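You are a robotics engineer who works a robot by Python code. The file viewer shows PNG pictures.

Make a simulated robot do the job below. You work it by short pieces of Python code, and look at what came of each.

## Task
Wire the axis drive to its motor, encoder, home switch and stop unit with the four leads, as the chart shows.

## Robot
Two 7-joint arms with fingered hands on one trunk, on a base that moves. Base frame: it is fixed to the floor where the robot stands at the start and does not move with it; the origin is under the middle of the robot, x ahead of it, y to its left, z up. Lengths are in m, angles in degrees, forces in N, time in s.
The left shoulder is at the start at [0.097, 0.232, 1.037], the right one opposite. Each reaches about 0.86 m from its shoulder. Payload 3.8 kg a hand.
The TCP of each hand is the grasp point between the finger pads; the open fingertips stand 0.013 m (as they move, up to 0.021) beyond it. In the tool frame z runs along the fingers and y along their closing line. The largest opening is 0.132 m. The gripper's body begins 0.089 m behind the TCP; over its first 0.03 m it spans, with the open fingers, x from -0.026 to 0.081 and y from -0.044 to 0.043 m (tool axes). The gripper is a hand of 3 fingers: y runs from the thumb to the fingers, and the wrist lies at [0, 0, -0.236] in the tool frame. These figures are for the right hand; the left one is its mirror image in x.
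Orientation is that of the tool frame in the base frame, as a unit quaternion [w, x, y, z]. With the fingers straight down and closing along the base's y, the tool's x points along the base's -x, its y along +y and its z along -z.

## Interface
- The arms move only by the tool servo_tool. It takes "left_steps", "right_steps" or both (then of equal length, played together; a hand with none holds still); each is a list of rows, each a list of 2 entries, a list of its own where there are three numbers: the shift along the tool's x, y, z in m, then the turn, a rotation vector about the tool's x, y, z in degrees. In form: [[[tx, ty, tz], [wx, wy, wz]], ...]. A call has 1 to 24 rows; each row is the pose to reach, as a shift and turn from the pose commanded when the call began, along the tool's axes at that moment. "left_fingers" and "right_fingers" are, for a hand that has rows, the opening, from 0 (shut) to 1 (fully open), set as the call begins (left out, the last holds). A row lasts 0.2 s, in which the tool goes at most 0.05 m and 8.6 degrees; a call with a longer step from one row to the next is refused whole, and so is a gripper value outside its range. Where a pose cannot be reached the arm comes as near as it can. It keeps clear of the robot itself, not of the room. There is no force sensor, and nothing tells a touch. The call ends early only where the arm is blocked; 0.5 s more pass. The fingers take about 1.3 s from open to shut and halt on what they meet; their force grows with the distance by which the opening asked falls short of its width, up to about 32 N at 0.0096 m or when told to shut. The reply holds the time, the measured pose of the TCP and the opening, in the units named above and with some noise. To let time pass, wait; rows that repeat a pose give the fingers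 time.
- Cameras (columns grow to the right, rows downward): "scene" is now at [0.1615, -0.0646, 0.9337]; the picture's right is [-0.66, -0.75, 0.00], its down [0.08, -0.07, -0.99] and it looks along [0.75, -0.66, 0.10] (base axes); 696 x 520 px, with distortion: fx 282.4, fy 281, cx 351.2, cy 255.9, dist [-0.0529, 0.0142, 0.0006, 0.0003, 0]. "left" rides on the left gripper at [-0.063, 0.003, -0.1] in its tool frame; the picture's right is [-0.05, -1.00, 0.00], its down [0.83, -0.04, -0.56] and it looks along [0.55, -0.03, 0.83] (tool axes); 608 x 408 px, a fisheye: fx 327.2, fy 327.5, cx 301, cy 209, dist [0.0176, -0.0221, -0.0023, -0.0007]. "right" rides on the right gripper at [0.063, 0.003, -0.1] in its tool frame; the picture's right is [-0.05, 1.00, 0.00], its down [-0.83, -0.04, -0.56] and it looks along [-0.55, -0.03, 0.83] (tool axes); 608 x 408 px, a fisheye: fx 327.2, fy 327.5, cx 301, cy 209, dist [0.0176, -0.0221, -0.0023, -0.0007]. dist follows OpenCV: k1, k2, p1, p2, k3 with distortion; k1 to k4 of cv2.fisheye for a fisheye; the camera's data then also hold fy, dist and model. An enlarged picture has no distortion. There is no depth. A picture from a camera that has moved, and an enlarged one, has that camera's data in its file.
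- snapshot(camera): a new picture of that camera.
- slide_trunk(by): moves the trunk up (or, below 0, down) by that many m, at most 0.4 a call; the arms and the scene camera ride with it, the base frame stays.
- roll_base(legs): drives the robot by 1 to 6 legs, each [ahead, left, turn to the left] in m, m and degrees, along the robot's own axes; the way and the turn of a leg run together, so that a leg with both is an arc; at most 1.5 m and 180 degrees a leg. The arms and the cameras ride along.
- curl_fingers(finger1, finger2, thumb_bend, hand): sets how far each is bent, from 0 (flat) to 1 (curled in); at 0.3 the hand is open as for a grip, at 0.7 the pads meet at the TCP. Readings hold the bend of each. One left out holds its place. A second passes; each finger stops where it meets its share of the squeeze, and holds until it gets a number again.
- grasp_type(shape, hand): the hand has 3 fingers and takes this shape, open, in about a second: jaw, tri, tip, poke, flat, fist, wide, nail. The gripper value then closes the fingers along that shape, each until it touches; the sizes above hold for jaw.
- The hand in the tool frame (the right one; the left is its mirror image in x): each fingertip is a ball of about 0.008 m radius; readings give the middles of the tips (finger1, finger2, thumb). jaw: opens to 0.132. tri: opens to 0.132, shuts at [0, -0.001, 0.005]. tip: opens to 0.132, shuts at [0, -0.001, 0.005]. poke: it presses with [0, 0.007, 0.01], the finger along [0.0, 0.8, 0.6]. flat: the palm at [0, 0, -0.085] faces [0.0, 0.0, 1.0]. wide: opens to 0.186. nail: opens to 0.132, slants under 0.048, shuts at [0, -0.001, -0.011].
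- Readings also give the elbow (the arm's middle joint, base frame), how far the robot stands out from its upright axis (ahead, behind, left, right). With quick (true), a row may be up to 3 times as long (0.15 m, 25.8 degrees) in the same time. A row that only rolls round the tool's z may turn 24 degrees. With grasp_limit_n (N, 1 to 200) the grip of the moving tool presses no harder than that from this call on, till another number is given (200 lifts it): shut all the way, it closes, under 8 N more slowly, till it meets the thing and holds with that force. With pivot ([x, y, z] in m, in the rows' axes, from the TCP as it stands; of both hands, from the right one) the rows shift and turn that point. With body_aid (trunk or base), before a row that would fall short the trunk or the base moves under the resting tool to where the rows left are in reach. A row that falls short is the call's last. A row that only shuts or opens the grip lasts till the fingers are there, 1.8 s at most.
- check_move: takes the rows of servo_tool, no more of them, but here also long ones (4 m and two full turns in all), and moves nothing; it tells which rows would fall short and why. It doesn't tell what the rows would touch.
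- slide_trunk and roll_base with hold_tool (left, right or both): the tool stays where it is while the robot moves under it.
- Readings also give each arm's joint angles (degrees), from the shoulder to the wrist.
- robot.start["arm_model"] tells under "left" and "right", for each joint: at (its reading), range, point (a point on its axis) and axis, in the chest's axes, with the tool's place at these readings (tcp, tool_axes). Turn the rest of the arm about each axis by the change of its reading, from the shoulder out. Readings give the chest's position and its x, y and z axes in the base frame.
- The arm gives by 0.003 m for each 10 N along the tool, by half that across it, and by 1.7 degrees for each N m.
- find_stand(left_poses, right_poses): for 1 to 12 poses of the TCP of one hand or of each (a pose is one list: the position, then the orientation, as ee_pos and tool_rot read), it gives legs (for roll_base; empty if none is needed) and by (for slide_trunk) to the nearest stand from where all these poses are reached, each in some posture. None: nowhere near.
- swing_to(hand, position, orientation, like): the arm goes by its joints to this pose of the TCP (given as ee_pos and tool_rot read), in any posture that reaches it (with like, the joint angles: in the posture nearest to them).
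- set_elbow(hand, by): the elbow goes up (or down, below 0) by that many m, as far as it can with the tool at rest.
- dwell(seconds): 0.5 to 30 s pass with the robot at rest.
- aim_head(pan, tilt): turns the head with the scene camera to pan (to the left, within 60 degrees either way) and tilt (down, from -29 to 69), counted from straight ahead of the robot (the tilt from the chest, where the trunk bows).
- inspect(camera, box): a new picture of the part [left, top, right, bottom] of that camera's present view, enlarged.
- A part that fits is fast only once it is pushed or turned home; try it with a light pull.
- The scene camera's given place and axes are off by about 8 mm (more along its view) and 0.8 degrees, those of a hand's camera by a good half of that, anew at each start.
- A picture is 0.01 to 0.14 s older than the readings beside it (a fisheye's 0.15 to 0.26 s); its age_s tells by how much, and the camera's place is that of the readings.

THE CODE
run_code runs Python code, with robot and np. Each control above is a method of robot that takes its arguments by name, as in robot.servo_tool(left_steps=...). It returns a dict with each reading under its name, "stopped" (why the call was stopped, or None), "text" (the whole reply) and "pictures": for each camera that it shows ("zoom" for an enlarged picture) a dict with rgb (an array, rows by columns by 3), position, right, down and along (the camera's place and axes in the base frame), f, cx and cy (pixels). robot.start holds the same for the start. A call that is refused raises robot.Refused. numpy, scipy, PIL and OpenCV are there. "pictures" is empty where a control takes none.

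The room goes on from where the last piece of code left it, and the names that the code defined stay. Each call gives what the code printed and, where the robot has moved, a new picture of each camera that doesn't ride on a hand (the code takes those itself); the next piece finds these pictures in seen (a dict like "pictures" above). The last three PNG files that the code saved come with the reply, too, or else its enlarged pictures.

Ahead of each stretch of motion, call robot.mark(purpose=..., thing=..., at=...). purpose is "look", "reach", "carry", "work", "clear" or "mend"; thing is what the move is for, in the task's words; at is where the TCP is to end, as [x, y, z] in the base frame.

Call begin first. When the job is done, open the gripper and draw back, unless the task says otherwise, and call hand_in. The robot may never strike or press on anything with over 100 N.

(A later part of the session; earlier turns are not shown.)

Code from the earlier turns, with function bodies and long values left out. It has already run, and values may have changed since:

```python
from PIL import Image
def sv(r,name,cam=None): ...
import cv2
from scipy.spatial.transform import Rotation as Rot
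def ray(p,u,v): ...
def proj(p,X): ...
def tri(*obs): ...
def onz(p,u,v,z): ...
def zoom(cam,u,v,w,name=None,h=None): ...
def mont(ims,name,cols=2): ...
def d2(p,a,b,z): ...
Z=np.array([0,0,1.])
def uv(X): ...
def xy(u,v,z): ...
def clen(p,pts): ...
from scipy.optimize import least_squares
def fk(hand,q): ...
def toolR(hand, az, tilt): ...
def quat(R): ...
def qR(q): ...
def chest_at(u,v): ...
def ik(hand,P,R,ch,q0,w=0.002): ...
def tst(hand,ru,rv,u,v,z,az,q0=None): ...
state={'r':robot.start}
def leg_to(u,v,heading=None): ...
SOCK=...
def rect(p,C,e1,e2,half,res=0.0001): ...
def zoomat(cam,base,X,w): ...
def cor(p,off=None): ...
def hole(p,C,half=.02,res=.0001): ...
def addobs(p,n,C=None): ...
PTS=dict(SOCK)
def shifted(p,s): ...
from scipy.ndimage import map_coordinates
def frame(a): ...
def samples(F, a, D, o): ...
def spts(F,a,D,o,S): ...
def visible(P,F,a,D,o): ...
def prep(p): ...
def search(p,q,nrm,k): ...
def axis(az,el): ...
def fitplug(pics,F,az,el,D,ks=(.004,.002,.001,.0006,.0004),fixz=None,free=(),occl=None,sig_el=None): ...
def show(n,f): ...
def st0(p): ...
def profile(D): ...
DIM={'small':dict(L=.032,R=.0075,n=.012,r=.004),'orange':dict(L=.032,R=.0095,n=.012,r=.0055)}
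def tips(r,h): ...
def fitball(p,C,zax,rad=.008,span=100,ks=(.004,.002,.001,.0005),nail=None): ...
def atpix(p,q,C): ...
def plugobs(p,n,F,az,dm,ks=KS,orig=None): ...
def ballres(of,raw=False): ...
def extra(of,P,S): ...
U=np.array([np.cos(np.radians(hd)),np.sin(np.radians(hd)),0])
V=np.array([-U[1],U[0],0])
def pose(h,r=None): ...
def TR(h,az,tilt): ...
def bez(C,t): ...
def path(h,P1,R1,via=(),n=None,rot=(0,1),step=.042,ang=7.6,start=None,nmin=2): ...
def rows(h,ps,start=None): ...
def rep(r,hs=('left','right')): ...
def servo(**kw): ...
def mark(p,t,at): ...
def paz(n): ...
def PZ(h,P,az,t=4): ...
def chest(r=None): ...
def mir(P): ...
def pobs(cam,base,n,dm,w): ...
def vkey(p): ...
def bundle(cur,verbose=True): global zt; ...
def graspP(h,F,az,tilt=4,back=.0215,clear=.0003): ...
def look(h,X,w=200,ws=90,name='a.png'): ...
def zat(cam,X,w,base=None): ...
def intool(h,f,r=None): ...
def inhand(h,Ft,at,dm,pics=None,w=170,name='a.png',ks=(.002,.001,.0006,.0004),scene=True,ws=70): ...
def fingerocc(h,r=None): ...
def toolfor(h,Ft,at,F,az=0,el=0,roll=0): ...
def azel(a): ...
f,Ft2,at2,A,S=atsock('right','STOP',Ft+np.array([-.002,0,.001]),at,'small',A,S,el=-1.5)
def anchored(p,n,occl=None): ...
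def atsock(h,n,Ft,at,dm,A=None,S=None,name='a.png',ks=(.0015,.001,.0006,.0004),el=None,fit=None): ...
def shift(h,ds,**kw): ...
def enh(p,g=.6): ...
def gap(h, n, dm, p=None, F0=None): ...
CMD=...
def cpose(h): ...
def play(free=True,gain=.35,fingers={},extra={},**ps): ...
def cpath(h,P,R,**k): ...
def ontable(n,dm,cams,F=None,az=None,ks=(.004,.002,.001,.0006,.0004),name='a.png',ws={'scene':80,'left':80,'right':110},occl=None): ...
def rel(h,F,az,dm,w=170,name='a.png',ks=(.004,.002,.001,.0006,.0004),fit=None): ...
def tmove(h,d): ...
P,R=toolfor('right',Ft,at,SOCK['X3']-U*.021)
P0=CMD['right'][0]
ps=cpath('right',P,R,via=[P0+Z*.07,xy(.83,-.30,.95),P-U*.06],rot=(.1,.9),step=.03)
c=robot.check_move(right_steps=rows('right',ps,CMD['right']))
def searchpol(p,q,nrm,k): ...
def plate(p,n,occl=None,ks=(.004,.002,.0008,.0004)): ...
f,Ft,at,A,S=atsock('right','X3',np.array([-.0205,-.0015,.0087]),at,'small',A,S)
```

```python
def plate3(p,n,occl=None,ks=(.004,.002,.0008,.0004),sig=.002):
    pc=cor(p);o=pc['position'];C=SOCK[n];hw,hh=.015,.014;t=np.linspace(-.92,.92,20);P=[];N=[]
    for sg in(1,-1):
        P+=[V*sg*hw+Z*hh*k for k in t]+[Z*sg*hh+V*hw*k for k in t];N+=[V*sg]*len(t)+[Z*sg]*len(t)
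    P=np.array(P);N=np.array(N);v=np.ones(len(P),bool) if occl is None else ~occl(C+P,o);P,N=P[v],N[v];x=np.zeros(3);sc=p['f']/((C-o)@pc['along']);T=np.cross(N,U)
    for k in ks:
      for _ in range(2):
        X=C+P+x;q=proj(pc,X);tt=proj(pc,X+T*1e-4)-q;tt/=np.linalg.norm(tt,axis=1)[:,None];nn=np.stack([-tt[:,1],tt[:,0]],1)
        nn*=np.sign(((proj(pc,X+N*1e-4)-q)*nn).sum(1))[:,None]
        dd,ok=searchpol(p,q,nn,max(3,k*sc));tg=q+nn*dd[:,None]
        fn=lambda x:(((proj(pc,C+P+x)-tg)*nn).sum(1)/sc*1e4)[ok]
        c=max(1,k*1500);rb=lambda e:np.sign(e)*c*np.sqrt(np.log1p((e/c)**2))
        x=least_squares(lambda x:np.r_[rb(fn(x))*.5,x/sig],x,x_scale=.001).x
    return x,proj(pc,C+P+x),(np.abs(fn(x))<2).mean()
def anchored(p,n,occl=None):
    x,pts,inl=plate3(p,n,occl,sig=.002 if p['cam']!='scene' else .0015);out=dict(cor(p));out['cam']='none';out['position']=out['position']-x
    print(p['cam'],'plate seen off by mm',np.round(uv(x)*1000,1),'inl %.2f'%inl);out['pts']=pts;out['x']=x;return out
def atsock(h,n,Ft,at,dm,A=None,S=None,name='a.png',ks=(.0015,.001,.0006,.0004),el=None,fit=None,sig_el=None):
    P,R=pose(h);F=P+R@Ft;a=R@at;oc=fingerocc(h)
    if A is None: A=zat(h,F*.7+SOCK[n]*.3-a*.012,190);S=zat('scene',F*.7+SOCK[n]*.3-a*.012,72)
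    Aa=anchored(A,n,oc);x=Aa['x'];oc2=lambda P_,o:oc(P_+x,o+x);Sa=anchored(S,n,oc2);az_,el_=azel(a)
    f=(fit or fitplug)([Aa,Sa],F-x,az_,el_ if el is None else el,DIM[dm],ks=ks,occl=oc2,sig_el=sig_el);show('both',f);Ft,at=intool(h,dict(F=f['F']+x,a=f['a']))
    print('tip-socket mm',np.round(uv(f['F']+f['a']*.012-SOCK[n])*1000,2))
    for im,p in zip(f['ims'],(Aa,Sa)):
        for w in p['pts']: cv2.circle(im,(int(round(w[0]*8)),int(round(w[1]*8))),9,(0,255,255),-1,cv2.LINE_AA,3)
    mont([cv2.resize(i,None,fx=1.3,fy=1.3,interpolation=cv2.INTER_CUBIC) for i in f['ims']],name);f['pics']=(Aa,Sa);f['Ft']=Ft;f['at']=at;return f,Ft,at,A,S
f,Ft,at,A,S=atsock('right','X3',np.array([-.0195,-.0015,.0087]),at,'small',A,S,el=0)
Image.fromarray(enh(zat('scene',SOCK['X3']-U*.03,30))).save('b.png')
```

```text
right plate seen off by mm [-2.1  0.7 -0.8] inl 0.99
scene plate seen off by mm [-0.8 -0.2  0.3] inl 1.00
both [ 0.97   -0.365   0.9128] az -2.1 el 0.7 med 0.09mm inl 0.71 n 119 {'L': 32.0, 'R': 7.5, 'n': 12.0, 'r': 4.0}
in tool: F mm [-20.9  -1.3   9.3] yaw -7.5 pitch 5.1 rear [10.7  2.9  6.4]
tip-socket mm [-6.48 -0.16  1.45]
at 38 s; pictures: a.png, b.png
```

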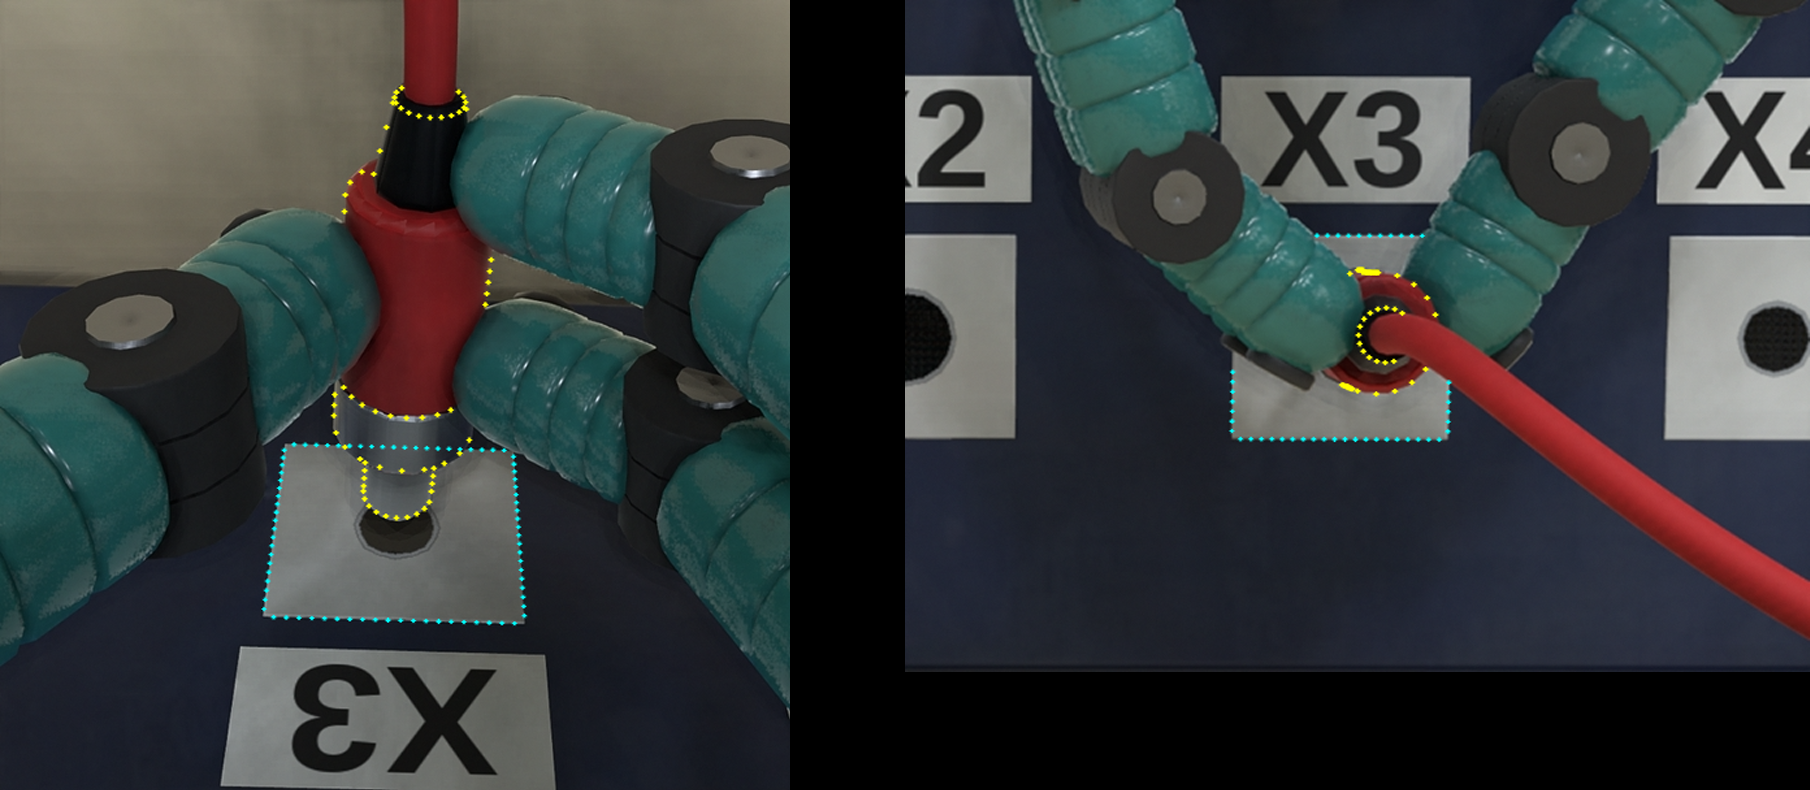

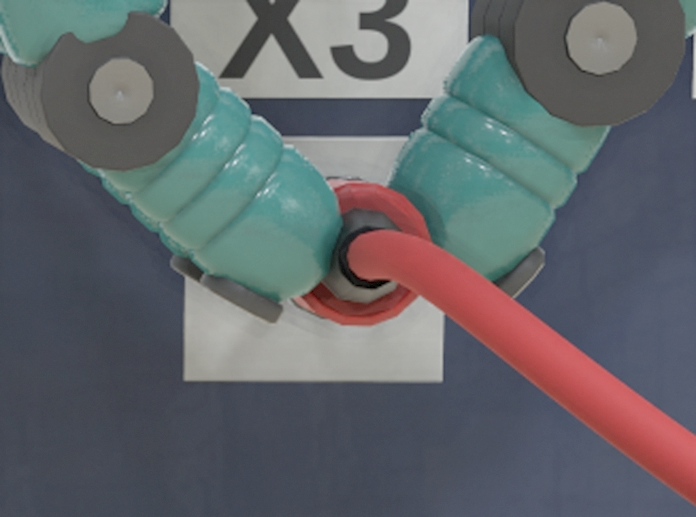

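```python
def insert_poses(h,n,f,depths,dz=0,roll=0,k_el=1):
    P,R=CMD[h];tip=f['F']+f['a']*.012;az_,el_=azel(f['a']);tgt=axis(0,np.radians(el_*(1-k_el)))
    rv=np.cross(f['a'],tgt);Rc=(Rot.from_rotvec(U*np.radians(roll))*Rot.from_rotvec(rv)).as_matrix()
    lever=R@(f['Ft']+f['at']*.012)
    return [(P+lever+(SOCK[n]+U*d+Z*dz-tip)-Rc@lever,Rc@R) for d in depths]
ps=insert_poses('right','X3',f,[-.0035,-.0015,.002,.006,.010,.0135,.016,.016],k_el=.5)
mark('work','red lead',ps[-1][0]-U*.004)
r=play(right=ps,free=False)
g1,p1=gap('right','X3','small');Image.fromarray(enh(p1)).save('a.png')
```

```text
t 39.6 stopped None
right [ 0.964  -0.3656  0.9187] az 7.72 tilt 5.07 roll 0.14 w 0.0080 [128.7, 37.7, -73.8, 56.8, -86.1, 95.9, 130.0] [[0.0119, 0.0131, 0.0055], [-0.0122, 0.0105, 0.005], [-0.0001, -0.0112, 0.0037]]
right off aim mm [-4.4  1.   1.6] deg [-0.12  0.41 -0.2 ]
right plate seen off by mm [ 0.5  1.5 -2.7] inl 0.88
gap mm 3.22
at 40 s; pictures: scene, a.png
```

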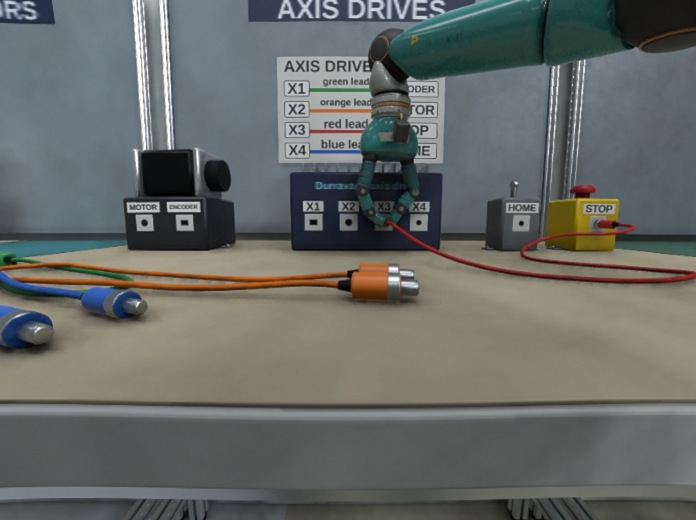

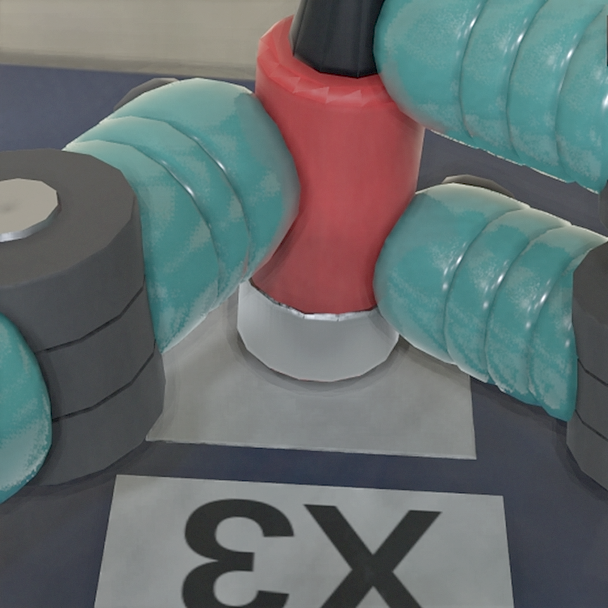

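```python
def wmove(h,*ds):
    P,R=CMD[h];return [(P+xy(*d),R) for d in ds]
r=play(right=wmove('right',(.0018,0,-.0006),(.0018,0,-.0006)),free=False)
g1,p1=gap('right','X3','small');Image.fromarray(enh(p1)).save('a.png')
```

```text
t 40.0 stopped None
right [ 0.9646 -0.3666  0.9188] az 7.71 tilt 4.83 roll 0.23 w 0.0080 [128.7, 37.5, -73.8, 56.3, -86.1, 95.9, 129.6] [[0.0119, 0.0131, 0.0055], [-0.0122, 0.0105, 0.005], [-0.0001, -0.0112, 0.0037]]
right off aim mm [-5.6 -0.   2.3] deg [-0.2   0.65 -0.19]
right plate seen off by mm [ 0.9  1.9 -3. ] inl 0.82
gap mm 1.63
at 40 s; pictures: scene, a.png
```

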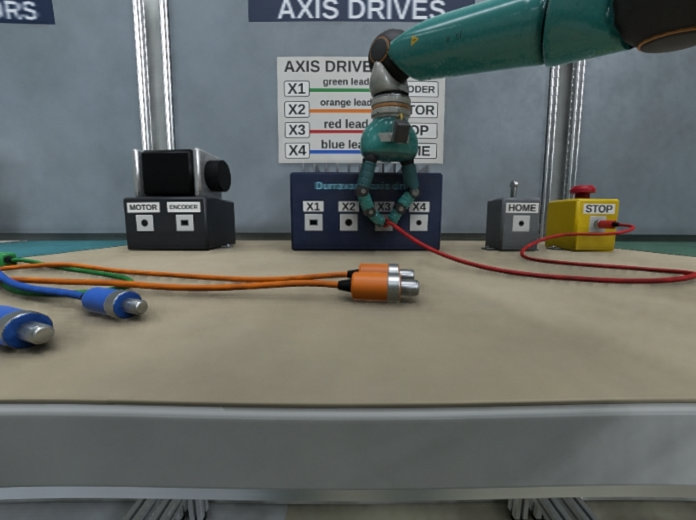

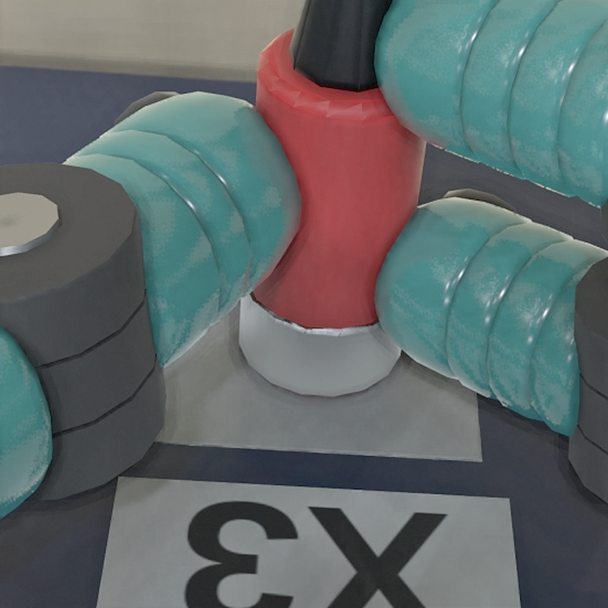

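```python
r=play(right=wmove('right',(.0015,0,0),(.0015,0,0)),free=False)
g1,p1=gap('right','X3','small');Image.fromarray(enh(p1)).save('a.png')
```

```text
t 40.5 stopped None
right [ 0.9646 -0.3665  0.9188] az 7.71 tilt 4.83 roll 0.23 w 0.0080 [128.8, 37.3, -73.9, 55.9, -86.2, 95.9, 129.4] [[0.0119, 0.0131, 0.0055], [-0.0122, 0.0105, 0.005], [-0.0001, -0.0112, 0.0037]]
right off aim mm [-7.   0.1  2.3] deg [-0.2   0.65 -0.19]
right plate seen off by mm [ 1.3  2.  -3.6] inl 0.83
gap mm 1.46
at 41 s; pictures: scene, a.png
```

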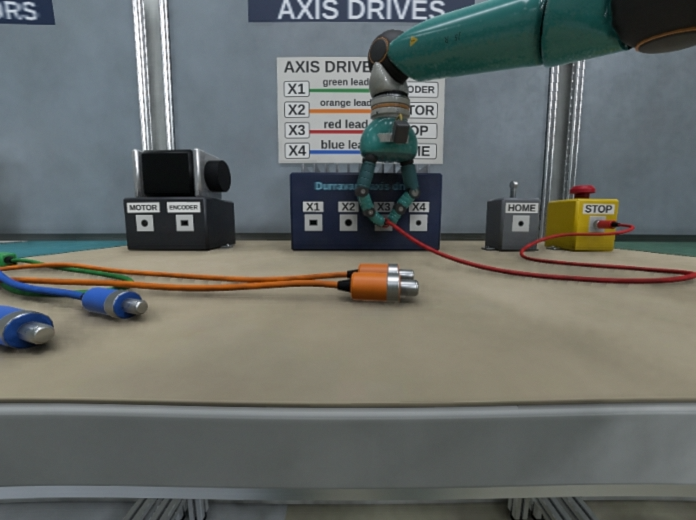

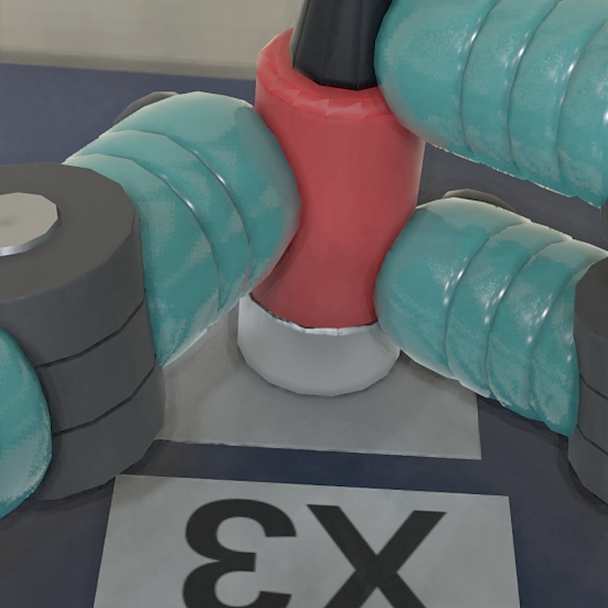

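```python
r=play(right=wmove('right',(-.004,0,.0003),(-.007,0,.0006),(-.0085,0,.0006)),free=False)
g2,p2=gap('right','X3','small');mont([enh(p1),enh(p2)],'a.png')
```

```text
t 41.6 stopped None
right [ 0.963  -0.366   0.9191] az 7.60 tilt 5.66 roll 0.12 w 0.0082 [128.6, 38.5, -73.7, 58.6, -86.4, 95.4, 131.0] [[0.012, 0.0121, 0.0045], [-0.0122, 0.0105, 0.005], [0.0007, -0.0103, 0.004]]
right off aim mm [-0.2  0.6  2. ] deg [-0.09 -0.17 -0.08]
right plate seen off by mm [-1.4  2.  -2.4] inl 0.89
gap mm 1.51
at 42 s; pictures: scene, a.png
```

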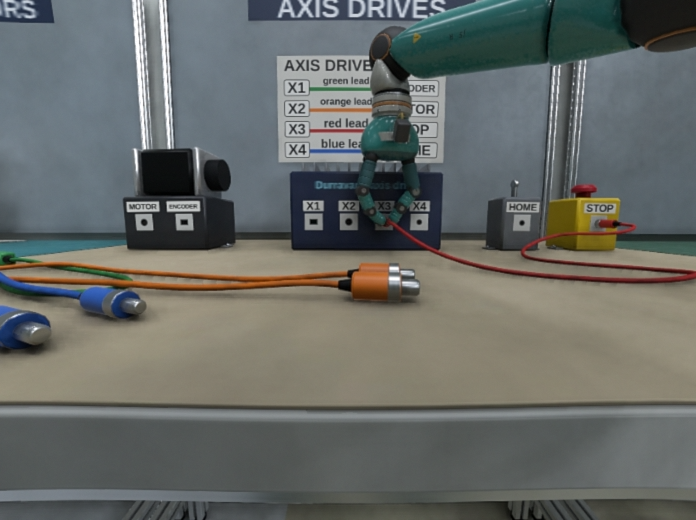

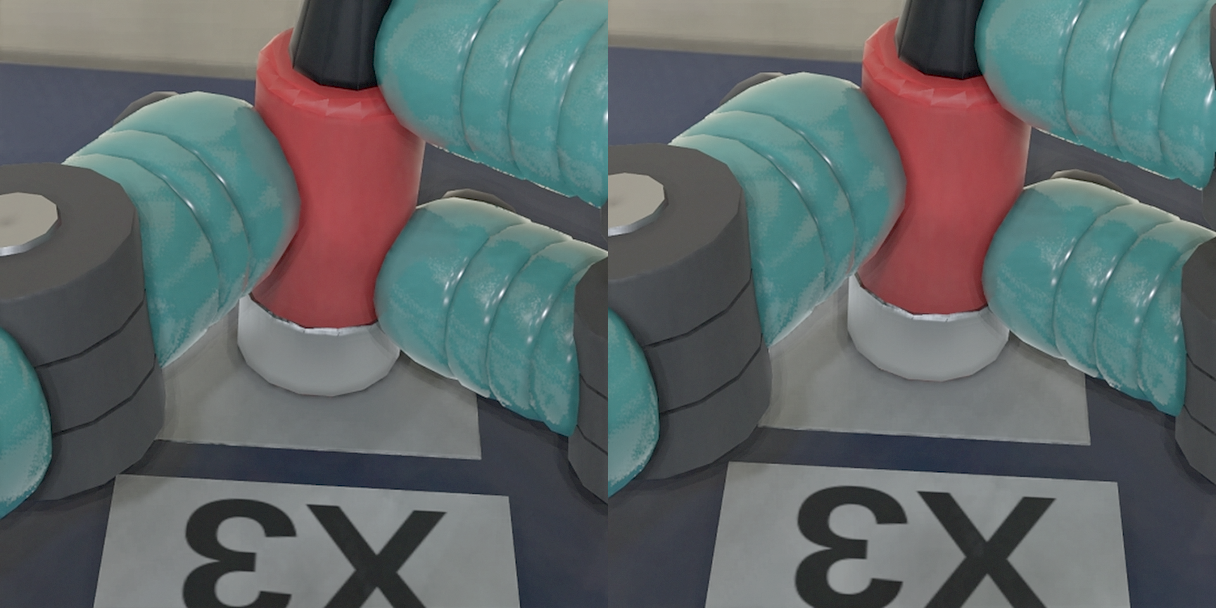

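```python
r=play(right=wmove('right',(-.0016,0,0.0003)),free=False)
g3,p3=gap('right','X3','small')
def seated(n,dm,cams,ws={'scene':60,'left':60,'right':100},name='b.png',fit=None,occl=None):
    pics=[anchored(zat(c,SOCK[n]-U*.014,ws[c]),n,lambda P,o:~visible(P-U*1e-4,SOCK[n],U,DIM[dm],o)) for c in cams]
    oc=lambda P,o:((P-SOCK[n])@U>-.0002)|(occl(P,o) if occl else False)
    f=(fit or fitplug)(pics,SOCK[n]-U*.0005,0,0,DIM[dm],ks=(.0015,.001,.0006,.0004),occl=oc,sig_el=2,fixz=SOCK[n][2]);show(n,f);print('face-socket mm',np.round(uv(f['F']-SOCK[n])*1000,2))
    for im,p in zip(f['ims'],pics):
        for w in p['pts']: cv2.circle(im,(int(round(w[0]*8)),int(round(w[1]*8))),9,(0,255,255),-1,cv2.LINE_AA,3)
    mont(f['ims'],name,3);return f
Lz=zat('left',SOCK['X3']-U*.014,64);Image.fromarray(enh(Lz)).save('a.png')
```

```text
t 42.0 stopped None
right [ 0.9626 -0.3662  0.919 ] az 7.47 tilt 5.77 roll 0.14 w 0.0075 [128.6, 38.7, -73.7, 59.0, -86.4, 95.3, 131.2] [[0.012, 0.0121, 0.0045], [-0.0122, 0.0105, 0.005], [0.0, -0.0109, 0.0032]]
right off aim mm [1.1 0.4 1.6] deg [-0.1  -0.29  0.05]
right plate seen off by mm [0.6 1.9 2.1] inl 0.68
gap mm 8.05
at 42 s; pictures: scene, a.png
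```

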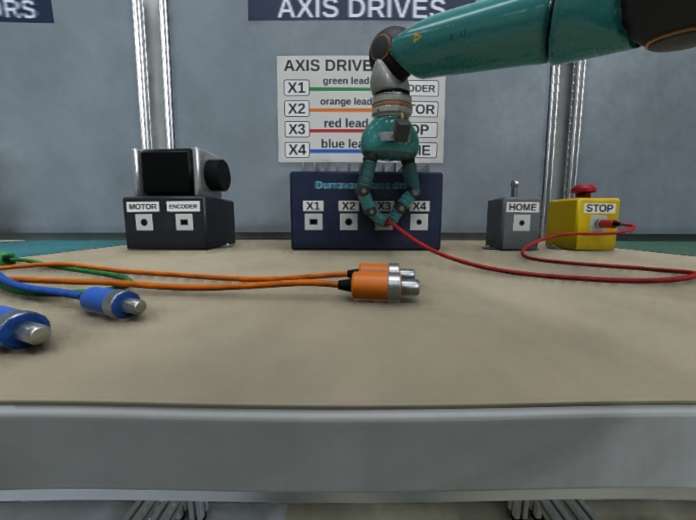

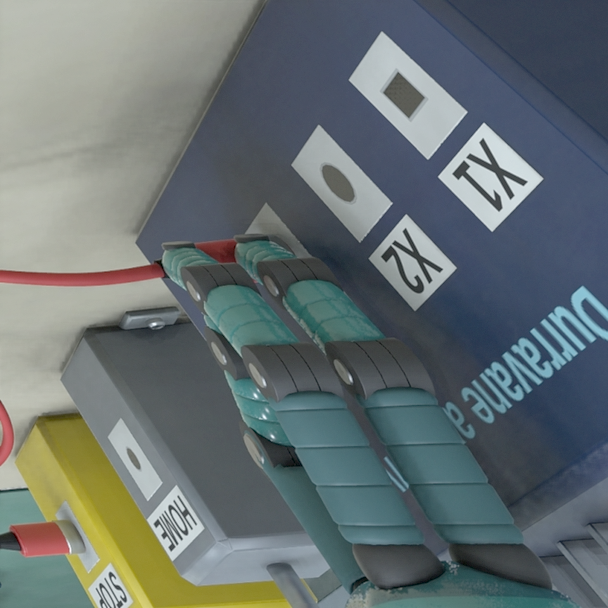

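```python
mont([enh(p2),enh(p3)],'a.png')
```

```text
at 42 s; pictures: a.png
```

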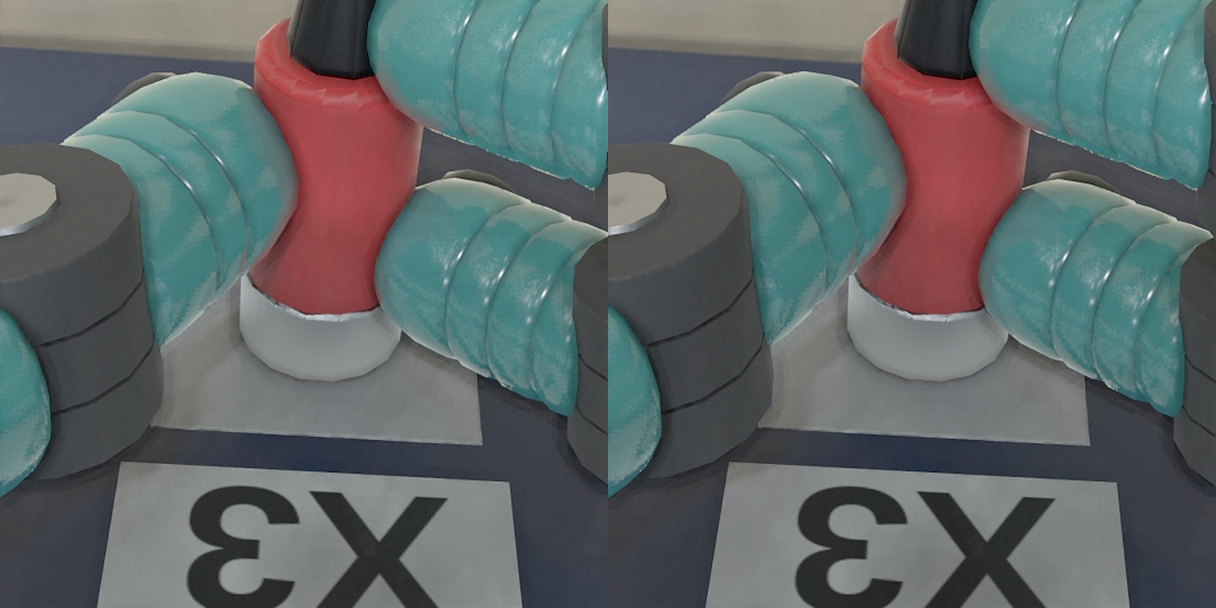

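```python
def release_rows(h,fw=.0012):
    P0,R0_=CMD[h];Pn=P0+U*fw
    return [(Pn,R0_),(Pn,R0_),(Pn+Z*.006-U*.002,R0_),(Pn+Z*.022-U*.009,R0_)]
up=release_rows('right');PK=xy(.74,-.63,1.0)
ps=up+path('right',PK,TR('right',65,4),start=up[-1],via=[xy(.90,-.39,1.0)],rot=(.15,1),step=.042)
c=robot.check_move(right_steps=rows('right',ps,CMD['right']));print(len(ps),c['text'])
if 'every row is in reach' in c['text']:
    mark('clear','red lead',PK)
    r=play(right=ps,fingers={'right':.2})
    f=seated('X3','small',['left','right','scene'],name='a.png',ws={'scene':60,'left':56,'right':70})
    f=seated('STOP','small',['left','scene'],name='b.png',ws={'scene':60,'left':50})
```

```text
15 every row is in reach
right fingertips at the last pose, as now bent (base frame): [[0.403, -0.874, 0.995], [0.421, -0.859, 0.996], [0.427, -0.883, 0.997]]
t 45.4 stopped None
right [ 0.7369 -0.6291  1.0024] az 65.06 tilt 4.17 roll 0.03 w 0.0267 [120.8, 99.0, -56.8, 112.3, -62.7, 106.4, 73.5] [[0.0116, 0.0211, 0.0051], [-0.0117, 0.0215, 0.0057], [0.0001, -0.022, 0.0038]]
right off aim mm [-3.1  0.9  2.4] deg [-0.03 -0.17 -0.06]
left plate seen off by mm [-0.9  1.3  0.2] inl 1.00
right plate seen off by mm [-2.4 -3.3 -1.9] inl 0.98
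scene plate seen off by mm [-0.4 -0.2  0.1] inl 0.99
X3 [ 0.988  -0.3651  0.9114] az 0.3 el 2.2 med 0.08mm inl 0.73 n 259 {'L': 32.0, 'R': 7.5, 'n': 12.0, 'r': 4.0}
face-socket mm [-0.44  0.1  -0.07]
left plate seen off by mm [0.5 1.5 0.3] inl 1.00
scene plate seen off by mm [-0.1 -0.5  0.2] inl 1.00
STOP [ 0.9877 -0.7448  0.9115] az 3.1 el 0.3 med 0.15mm inl 0.78 n 180 {'L': 32.0, 'R': 7.5, 'n': 12.0, 'r': 4.0}
face-socket mm [0.04 0.62 0.  ]
at 45 s; pictures: scene
```

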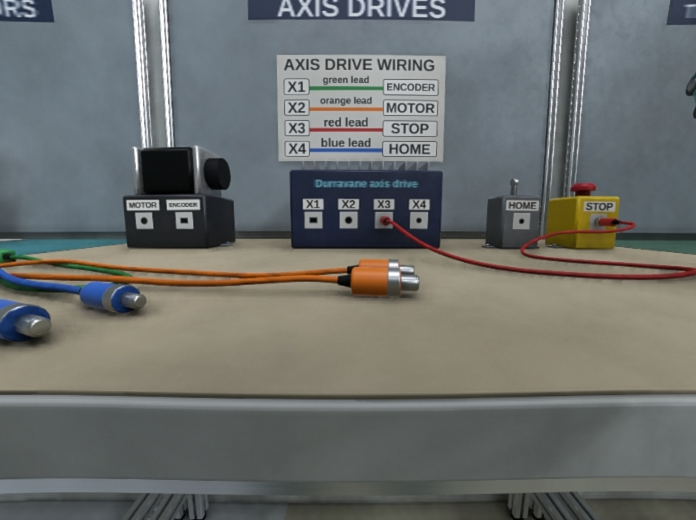

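View /workdir/runs/start0/a.png

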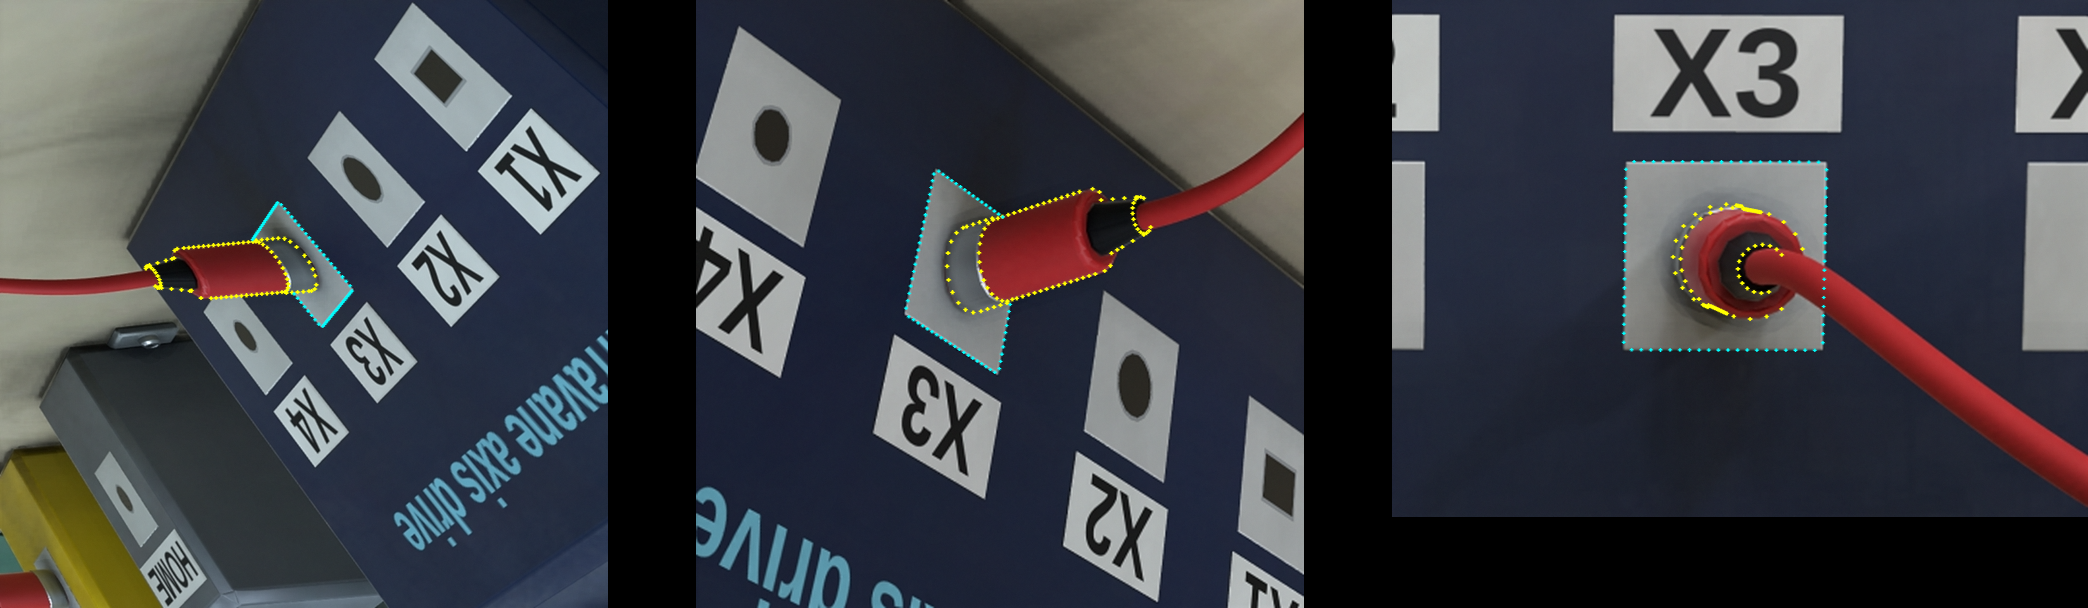

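```python
Rw=sv(robot.snapshot(camera='right'),'c.png');Lw=sv(robot.snapshot(camera='left'),'d.png');Rw['cam']='right';Lw['cam']='left'
print(r['text'])
```

```text
clock: 45.4
left_ee_pos: [0.6513, -0.1608, 1.0016]
left_tool_rot: [-0.031, -0.382, 0.923, -0.013]
left_gripper_width: 0.0234
left_shape: jaw
left_bend: [0.63, 0.63, 0.63]
left_fingertips: [[-0.0127, 0.0187, 0.0048], [0.0125, 0.0186, 0.0054], [0.0006, -0.0198, 0.004]]
left_joint angles: [130.6, 121.1, -70.8, 114.0, -60.5, 111.3, 8.1]
left_elbow: [0.4719, 0.0499, 1.116]
right_ee_pos: [0.4181, -0.8741, 1.0024]
right_tool_rot: [0.034, -0.351, 0.936, 0.013]
right_gripper_width: 0.0267
right_shape: jaw
right_bend: [0.62, 0.62, 0.62]
right_fingertips: [[0.0116, 0.0211, 0.0051], [-0.0117, 0.0215, 0.0057], [0.0001, -0.022, 0.0038]]
right_joint angles: [120.8, 99.0, -56.8, 112.3, -62.7, 106.4, 73.5]
right_elbow: [0.145, -0.9743, 1.1214]
right joints allow a turn about the tool's z of: [100.0, -250.0]
trunk travel left (down, up): [-0.325, 0.157]
robot x, y, heading: [0.1639, -0.4093, -24.2]
stands out: [0.487, 0.284, 0.617, 0.59]
chest position: [0.2089, -0.4307, 1.0223]
chest axes: [[0.7806, -0.3514, -0.5169], [0.4105, 0.9118, 0.0001], [0.4713, -0.2123, 0.8561]]
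head pan, tilt: [-0.1, 8.0]
at 45 s; pictures: c.png, d.png
```

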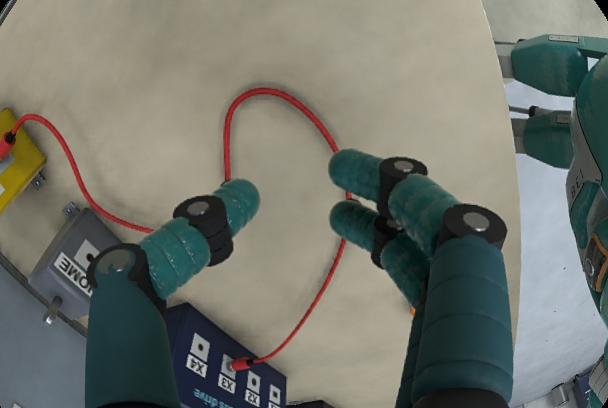

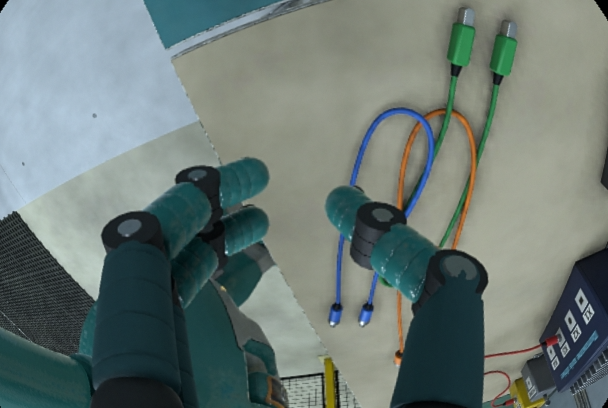

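```python
def chest_shift(du,dv):
    Cp,Cr=chest();return Cp+U*du+V*dv,Cr
for rv2 in(-.60,-.63):
    ch=chest_shift(.005,rv2+.3075);q=np.array(state['r']['left_joint angles']);print('stand',rv2)
    st_=(CMD['left'][0]+V*(rv2+.3075),CMD['left'][1]);Pg,Rg_=graspP('left',PTS['b2F'],paz('b2'))
    for nm,tg in(('X4',SOCK['X4']),('HOME',SOCK['HOME'])):
        ps=path('left',Pg,Rg_,start=st_)+path('left',tg-U*.02,TR('left',-6,5),start=(Pg,Rg_),via=[Pg+Z*.08,tg-U*.12+Z*.05],rot=(.1,.9))
        qq=q.copy()
        for i,(P,R) in enumerate(ps):
            qq,e,a_,el=ik('left',P,R,ch,qq)
            if i%4==0 or i==len(ps)-1: print('  ',nm,np.round(qq),round(e,4),uv(el))
print(tri((cor(dict(seen['scene'],cam='scene')),524,252),(cor(Rw),92,208)));print(uv(tri((cor(dict(seen['scene'],cam='scene')),524,252),(cor(Rw),92,208))[0]))
```

```text
stand -0.6
   X4 [130. 123. -72. 116. -61. 109.   8.] 0.0 [ 0.4084 -0.0554  1.1126]
   X4 [123. 128. -86. 125. -70.  90.   3.] 0.0 [ 0.3804 -0.0565  1.1082]
   X4 [125. 123. -82. 123. -67.  94.  10.] 0.0 [ 0.4103 -0.0549  1.1111]
   X4 [128. 107. -78. 118. -66.  94.  52.] 0.0 [ 0.4982 -0.0678  1.121 ]
   X4 [131.  90. -80. 109. -70.  93.  89.] 0.0 [ 0.5846 -0.1086  1.1302]
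   X4 [133.  73. -83.  93. -74.  91. 119.] 0.0 [ 0.656  -0.1738  1.1349]
   X4 [132.  57. -86.  71. -77.  90. 126.] 0.0 [ 0.704  -0.2448  1.1221]
   X4 [131.  57. -86.  69. -77.  90. 125.] 0.0 [ 0.7064 -0.2489  1.1201]
   HOME [130. 123. -72. 116. -61. 109.   8.] 0.0 [ 0.4084 -0.0554  1.1126]
   HOME [123. 128. -86. 125. -70.  90.   3.] 0.0 [ 0.3804 -0.0565  1.1082]
   HOME [126. 121. -81. 125. -66.  94.  14.] 0.0 [ 0.4216 -0.0551  1.1123]
   HOME [130. 100. -78. 122. -65.  93.  63.] 0.0 [ 0.5354 -0.0821  1.1271]
   HOME [135.  77. -81. 111. -69.  90. 104.] 0.0 [ 0.6381 -0.1588  1.1447]
   HOME [138.  54. -86.  88. -72.  89. 133.] 0.0 [ 0.703  -0.2706  1.1527]
   HOME [137.  31. -89.  52. -74.  89. 134.] 0.0 [ 0.7281 -0.3935  1.1248]
   HOME [137.  30. -89.  49. -74.  89. 132.] 0.0 [ 0.7286 -0.401   1.1207]
stand -0.63
   X4 [130. 123. -72. 116. -61. 110.   7.] 0.0 [ 0.4075 -0.0853  1.1124]
   X4 [123. 130. -88. 120. -70.  91.  -3.] 0.0 [ 0.3727 -0.0872  1.1068]
   X4 [125. 125. -83. 119. -68.  95.   4.] 0.0 [ 0.3996 -0.085   1.1095]
   X4 [127. 110. -79. 115. -67.  95.  46.] 0.0 [ 0.4821 -0.0934  1.1189]
   X4 [130.  93. -80. 107. -70.  93.  84.] 0.0 [ 0.5683 -0.1278  1.1272]
   X4 [132.  76. -83.  93. -74.  92. 115.] 0.0 [ 0.6434 -0.188   1.1319]
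   X4 [131.  61. -86.  72. -77.  90. 123.] 0.0 [ 0.696  -0.2564  1.1202]
   X4 [130.  60. -86.  70. -77.  90. 123.] 0.0 [ 0.6986 -0.2606  1.1183]
   HOME [130. 123. -72. 116. -61. 110.   7.] 0.0 [ 0.4075 -0.0853  1.1124]
   HOME [123. 130. -88. 120. -70.  91.  -3.] 0.0 [ 0.3727 -0.0872  1.1068]
   HOME [126. 123. -83. 121. -67.  95.   8.] 0.0 [ 0.4085 -0.0848  1.1105]
   HOME [129. 104. -78. 121. -66.  94.  58.] 0.0 [ 0.5148 -0.1035  1.1238]
   HOME [134.  81. -80. 111. -69.  91. 100.] 0.0 [ 0.6212 -0.1703  1.1402]
   HOME [137.  58. -85.  91. -73.  89. 131.] 0.0 [ 0.6946 -0.2761  1.1494]
   HOME [136.  36. -88.  57. -74.  89. 134.] 0.0 [ 0.7286 -0.3929  1.1262]
   HOME [136.  35. -88.  55. -75.  89. 132.] 0.0 [ 0.7297 -0.3996  1.1226]
(array([ 0.6612, -0.9833,  0.8509]), [0.006338427969846398, 0.0063384279698464364])
[ 1.0034 -0.6302  0.8509]
at 45 s; pictures: none, as the robot has not moved
```

```python
def base_to(u,v):
    x0,y0,h0=state['r']['robot x, y, heading'];lg=leg_to(u,v,heading=h0);print(lg)
    r=robot.roll_base(legs=[lg]);state['r']=r;x,y,h=r['robot x, y, heading'];print('base',uv(np.array([x,y,0])),h,r['stopped']);rep(r)
    for hn in CMD: CMD[hn]=pose(hn)
    state['stand']=state.get('stand',1)+1;return r
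Pg,Rg_=graspP('left',PTS['b2F'],paz('b2'))
mark('reach','blue lead',Pg)
r=base_to(.318,-.615)
r=robot.aim_head(pan=24,tilt=8);state['r']=r
Lw=sv(robot.snapshot(camera='left'),'b.png');Lw['cam']='left'
f=rel('left',PTS['b2F'],paz('b2'),'small',w=130,ks=(.005,.003,.0015,.001,.0006,.0004));print(uv(PTS['b2F']),paz('b2'))
```

```text
[0.003402423287321524, -0.3074622349880247, 0.0]
base [ 0.3159 -0.6252  0.    ] -23.5 None
t 48.9 stopped None
left [ 0.6586 -0.1928  1.0006] az -110.36 tilt 3.96 roll 0.05 w 0.0234 [130.6, 121.1, -70.8, 114.0, -60.5, 111.3, 8.2] [[-0.0127, 0.0187, 0.0048], [0.0125, 0.0186, 0.0054], [0.0006, -0.0198, 0.004]]
right [ 0.745  -0.9379  1.0019] az 65.57 tilt 4.21 roll 0.12 w 0.0267 [120.8, 98.9, -56.9, 112.3, -62.7, 106.4, 73.6] [[0.0116, 0.0211, 0.0051], [-0.0117, 0.0215, 0.0057], [0.0001, -0.022, 0.0038]]
free [ 0.6502 -0.1829  0.8673] az -110.5 el 0.0 med 0.08mm inl 0.79 n 103 {'L': 32.0, 'R': 7.5, 'n': 12.0, 'r': 4.0}
in tool: F mm [-16.7  10.7 132.9] yaw 0.1 pitch 3.9 rear [-48.7  10.6 130.7]
on bench [ 0.6505 -0.1824  0.869 ] az -110.5 el 0.0 med 0.08mm inl 0.79 n 103 {'L': 32.0, 'R': 7.5, 'n': 12.0, 'r': 4.0}
in tool: F mm [-17.1  10.6 131.2] yaw 0.1 pitch 3.9 rear [-49.1  10.6 129. ]
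by aim [ 0.6513 -0.1815  0.8685] -110.45152443623388
[ 0.6512 -0.1836  0.8686] -110.66309456646381
at 50 s; pictures: scene, b.png, a.png
```

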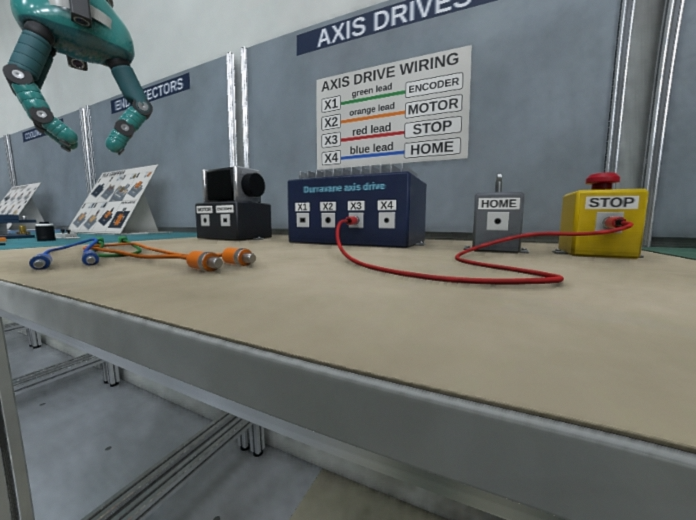

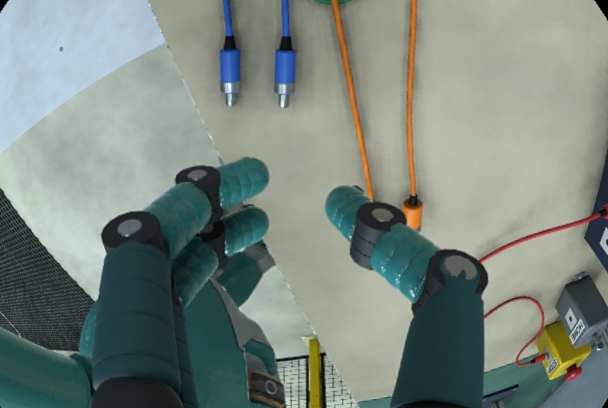

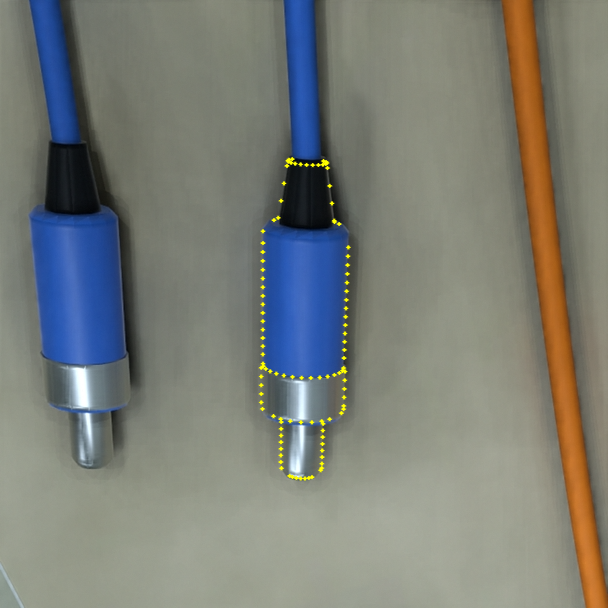

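```python
P,R=graspP('left',f['Fc'],f['azc'],clear=0.,back=.021)
ps=cpath('left',P,R,via=[P+Z*.085,P+Z*.04],step=.024);print(len(ps))
r=play(left=ps,free=False)
f=rel('left',f['F'],f['az'],'small',w=200)
S=zat('scene',f['F'],100);Image.fromarray(S['rgb']).save('b.png')
```

```text
8
t 52.2 stopped None
left [ 0.6584 -0.1629  0.8762] az -110.36 tilt 3.91 roll 0.16 w 0.0234 [120.6, 128.1, -86.6, 120.8, -70.2, 88.9, -1.9] [[-0.0127, 0.0187, 0.0048], [0.0125, 0.0186, 0.0054], [0.0006, -0.0198, 0.004]]
left off aim mm [-0.3 -1.5  1.5] deg [-0.15 -0.09 -0.1 ]
free [ 0.651  -0.1836  0.8684] az -110.6 el 0.0 med 0.07mm inl 0.81 n 103 {'L': 32.0, 'R': 7.5, 'n': 12.0, 'r': 4.0}
in tool: F mm [21.4 -0.3  9.3] yaw 0.2 pitch 3.9 rear [-10.6  -0.4   7.1]
on bench [ 0.6514 -0.1825  0.8697] az -110.6 el 0.0 med 0.07mm inl 0.81 n 103 {'L': 32.0, 'R': 7.5, 'n': 12.0, 'r': 4.0}
in tool: F mm [20.3 -0.2  7.9] yaw 0.2 pitch 3.9 rear [-11.7  -0.4   5.7]
by aim [ 0.6517 -0.181   0.8683] -110.65561128899355
at 52 s; pictures: scene, a.png, b.png
```

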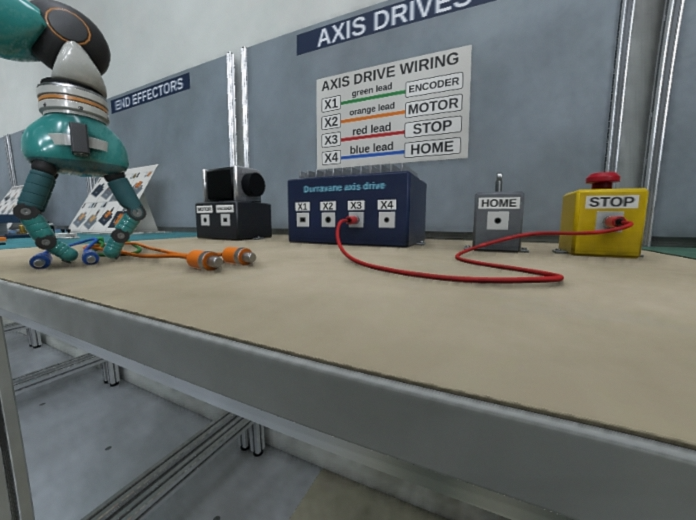

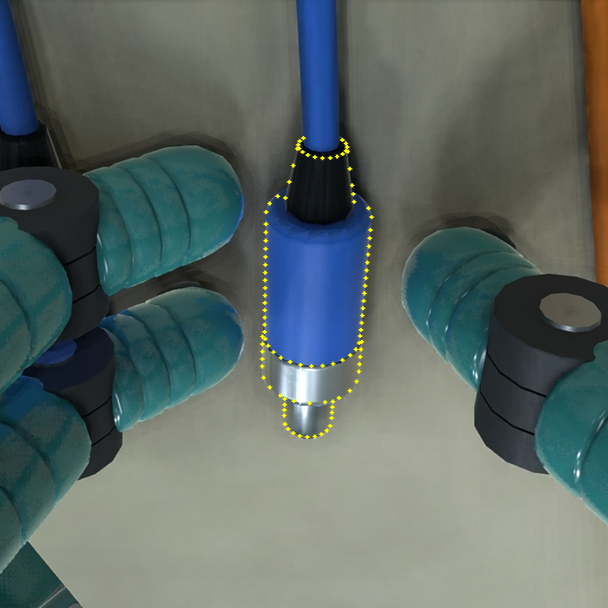

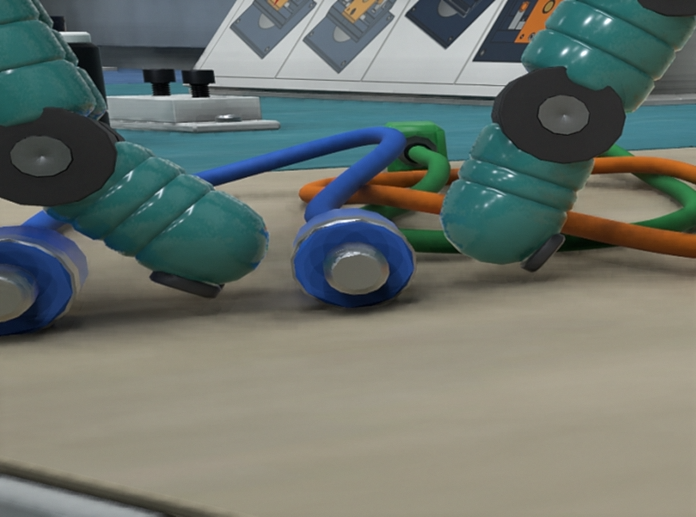

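```python
r=play(left=tmove('left',[.0014,0.0,.0009]),free=False)
r=play(left=tmove('left',[0,0,0]),fingers={'left':0},free=False)
at=np.array([1,-np.tan(np.radians(4)),np.tan(np.radians(4))]);at/=np.linalg.norm(at)
f,Ft,at,A,S=inhand('left',np.array([.0203,-.001,.0078]),at,'small',ws=100)
```

```text
t 52.6 stopped None
left [ 0.6583 -0.1643  0.8763] az -110.36 tilt 3.96 roll 0.05 w 0.0234 [120.5, 128.3, -86.7, 121.0, -70.3, 88.7, -1.8] [[-0.0127, 0.0187, 0.0048], [0.0125, 0.0186, 0.0054], [0.0006, -0.0198, 0.004]]
left off aim mm [ 0.1 -1.5  2.4] deg [-0.04 -0.04 -0.09]
t 53.7 stopped None
left [ 0.6582 -0.1645  0.8765] az -110.36 tilt 3.91 roll 0.16 w 0.0102 [120.5, 128.3, -86.6, 121.0, -70.3, 88.7, -1.8] [[-0.012, 0.0136, 0.0049], [0.0119, 0.0127, 0.0047], [0.0001, -0.0108, 0.0026]]
left off aim mm [ 0.  -1.6  2.6] deg [-0.15 -0.09 -0.1 ]
hand [ 0.6506 -0.1831  0.8683] az -109.0 el 1.0 med 0.12mm inl 0.86 n 59 {'L': 32.0, 'R': 7.5, 'n': 12.0, 'r': 4.0}
in tool: F mm [19.5  0.7  9.6] yaw -1.4 pitch 2.9 rear [-12.5   1.5   7.9]
at 54 s; pictures: scene, a.png
```

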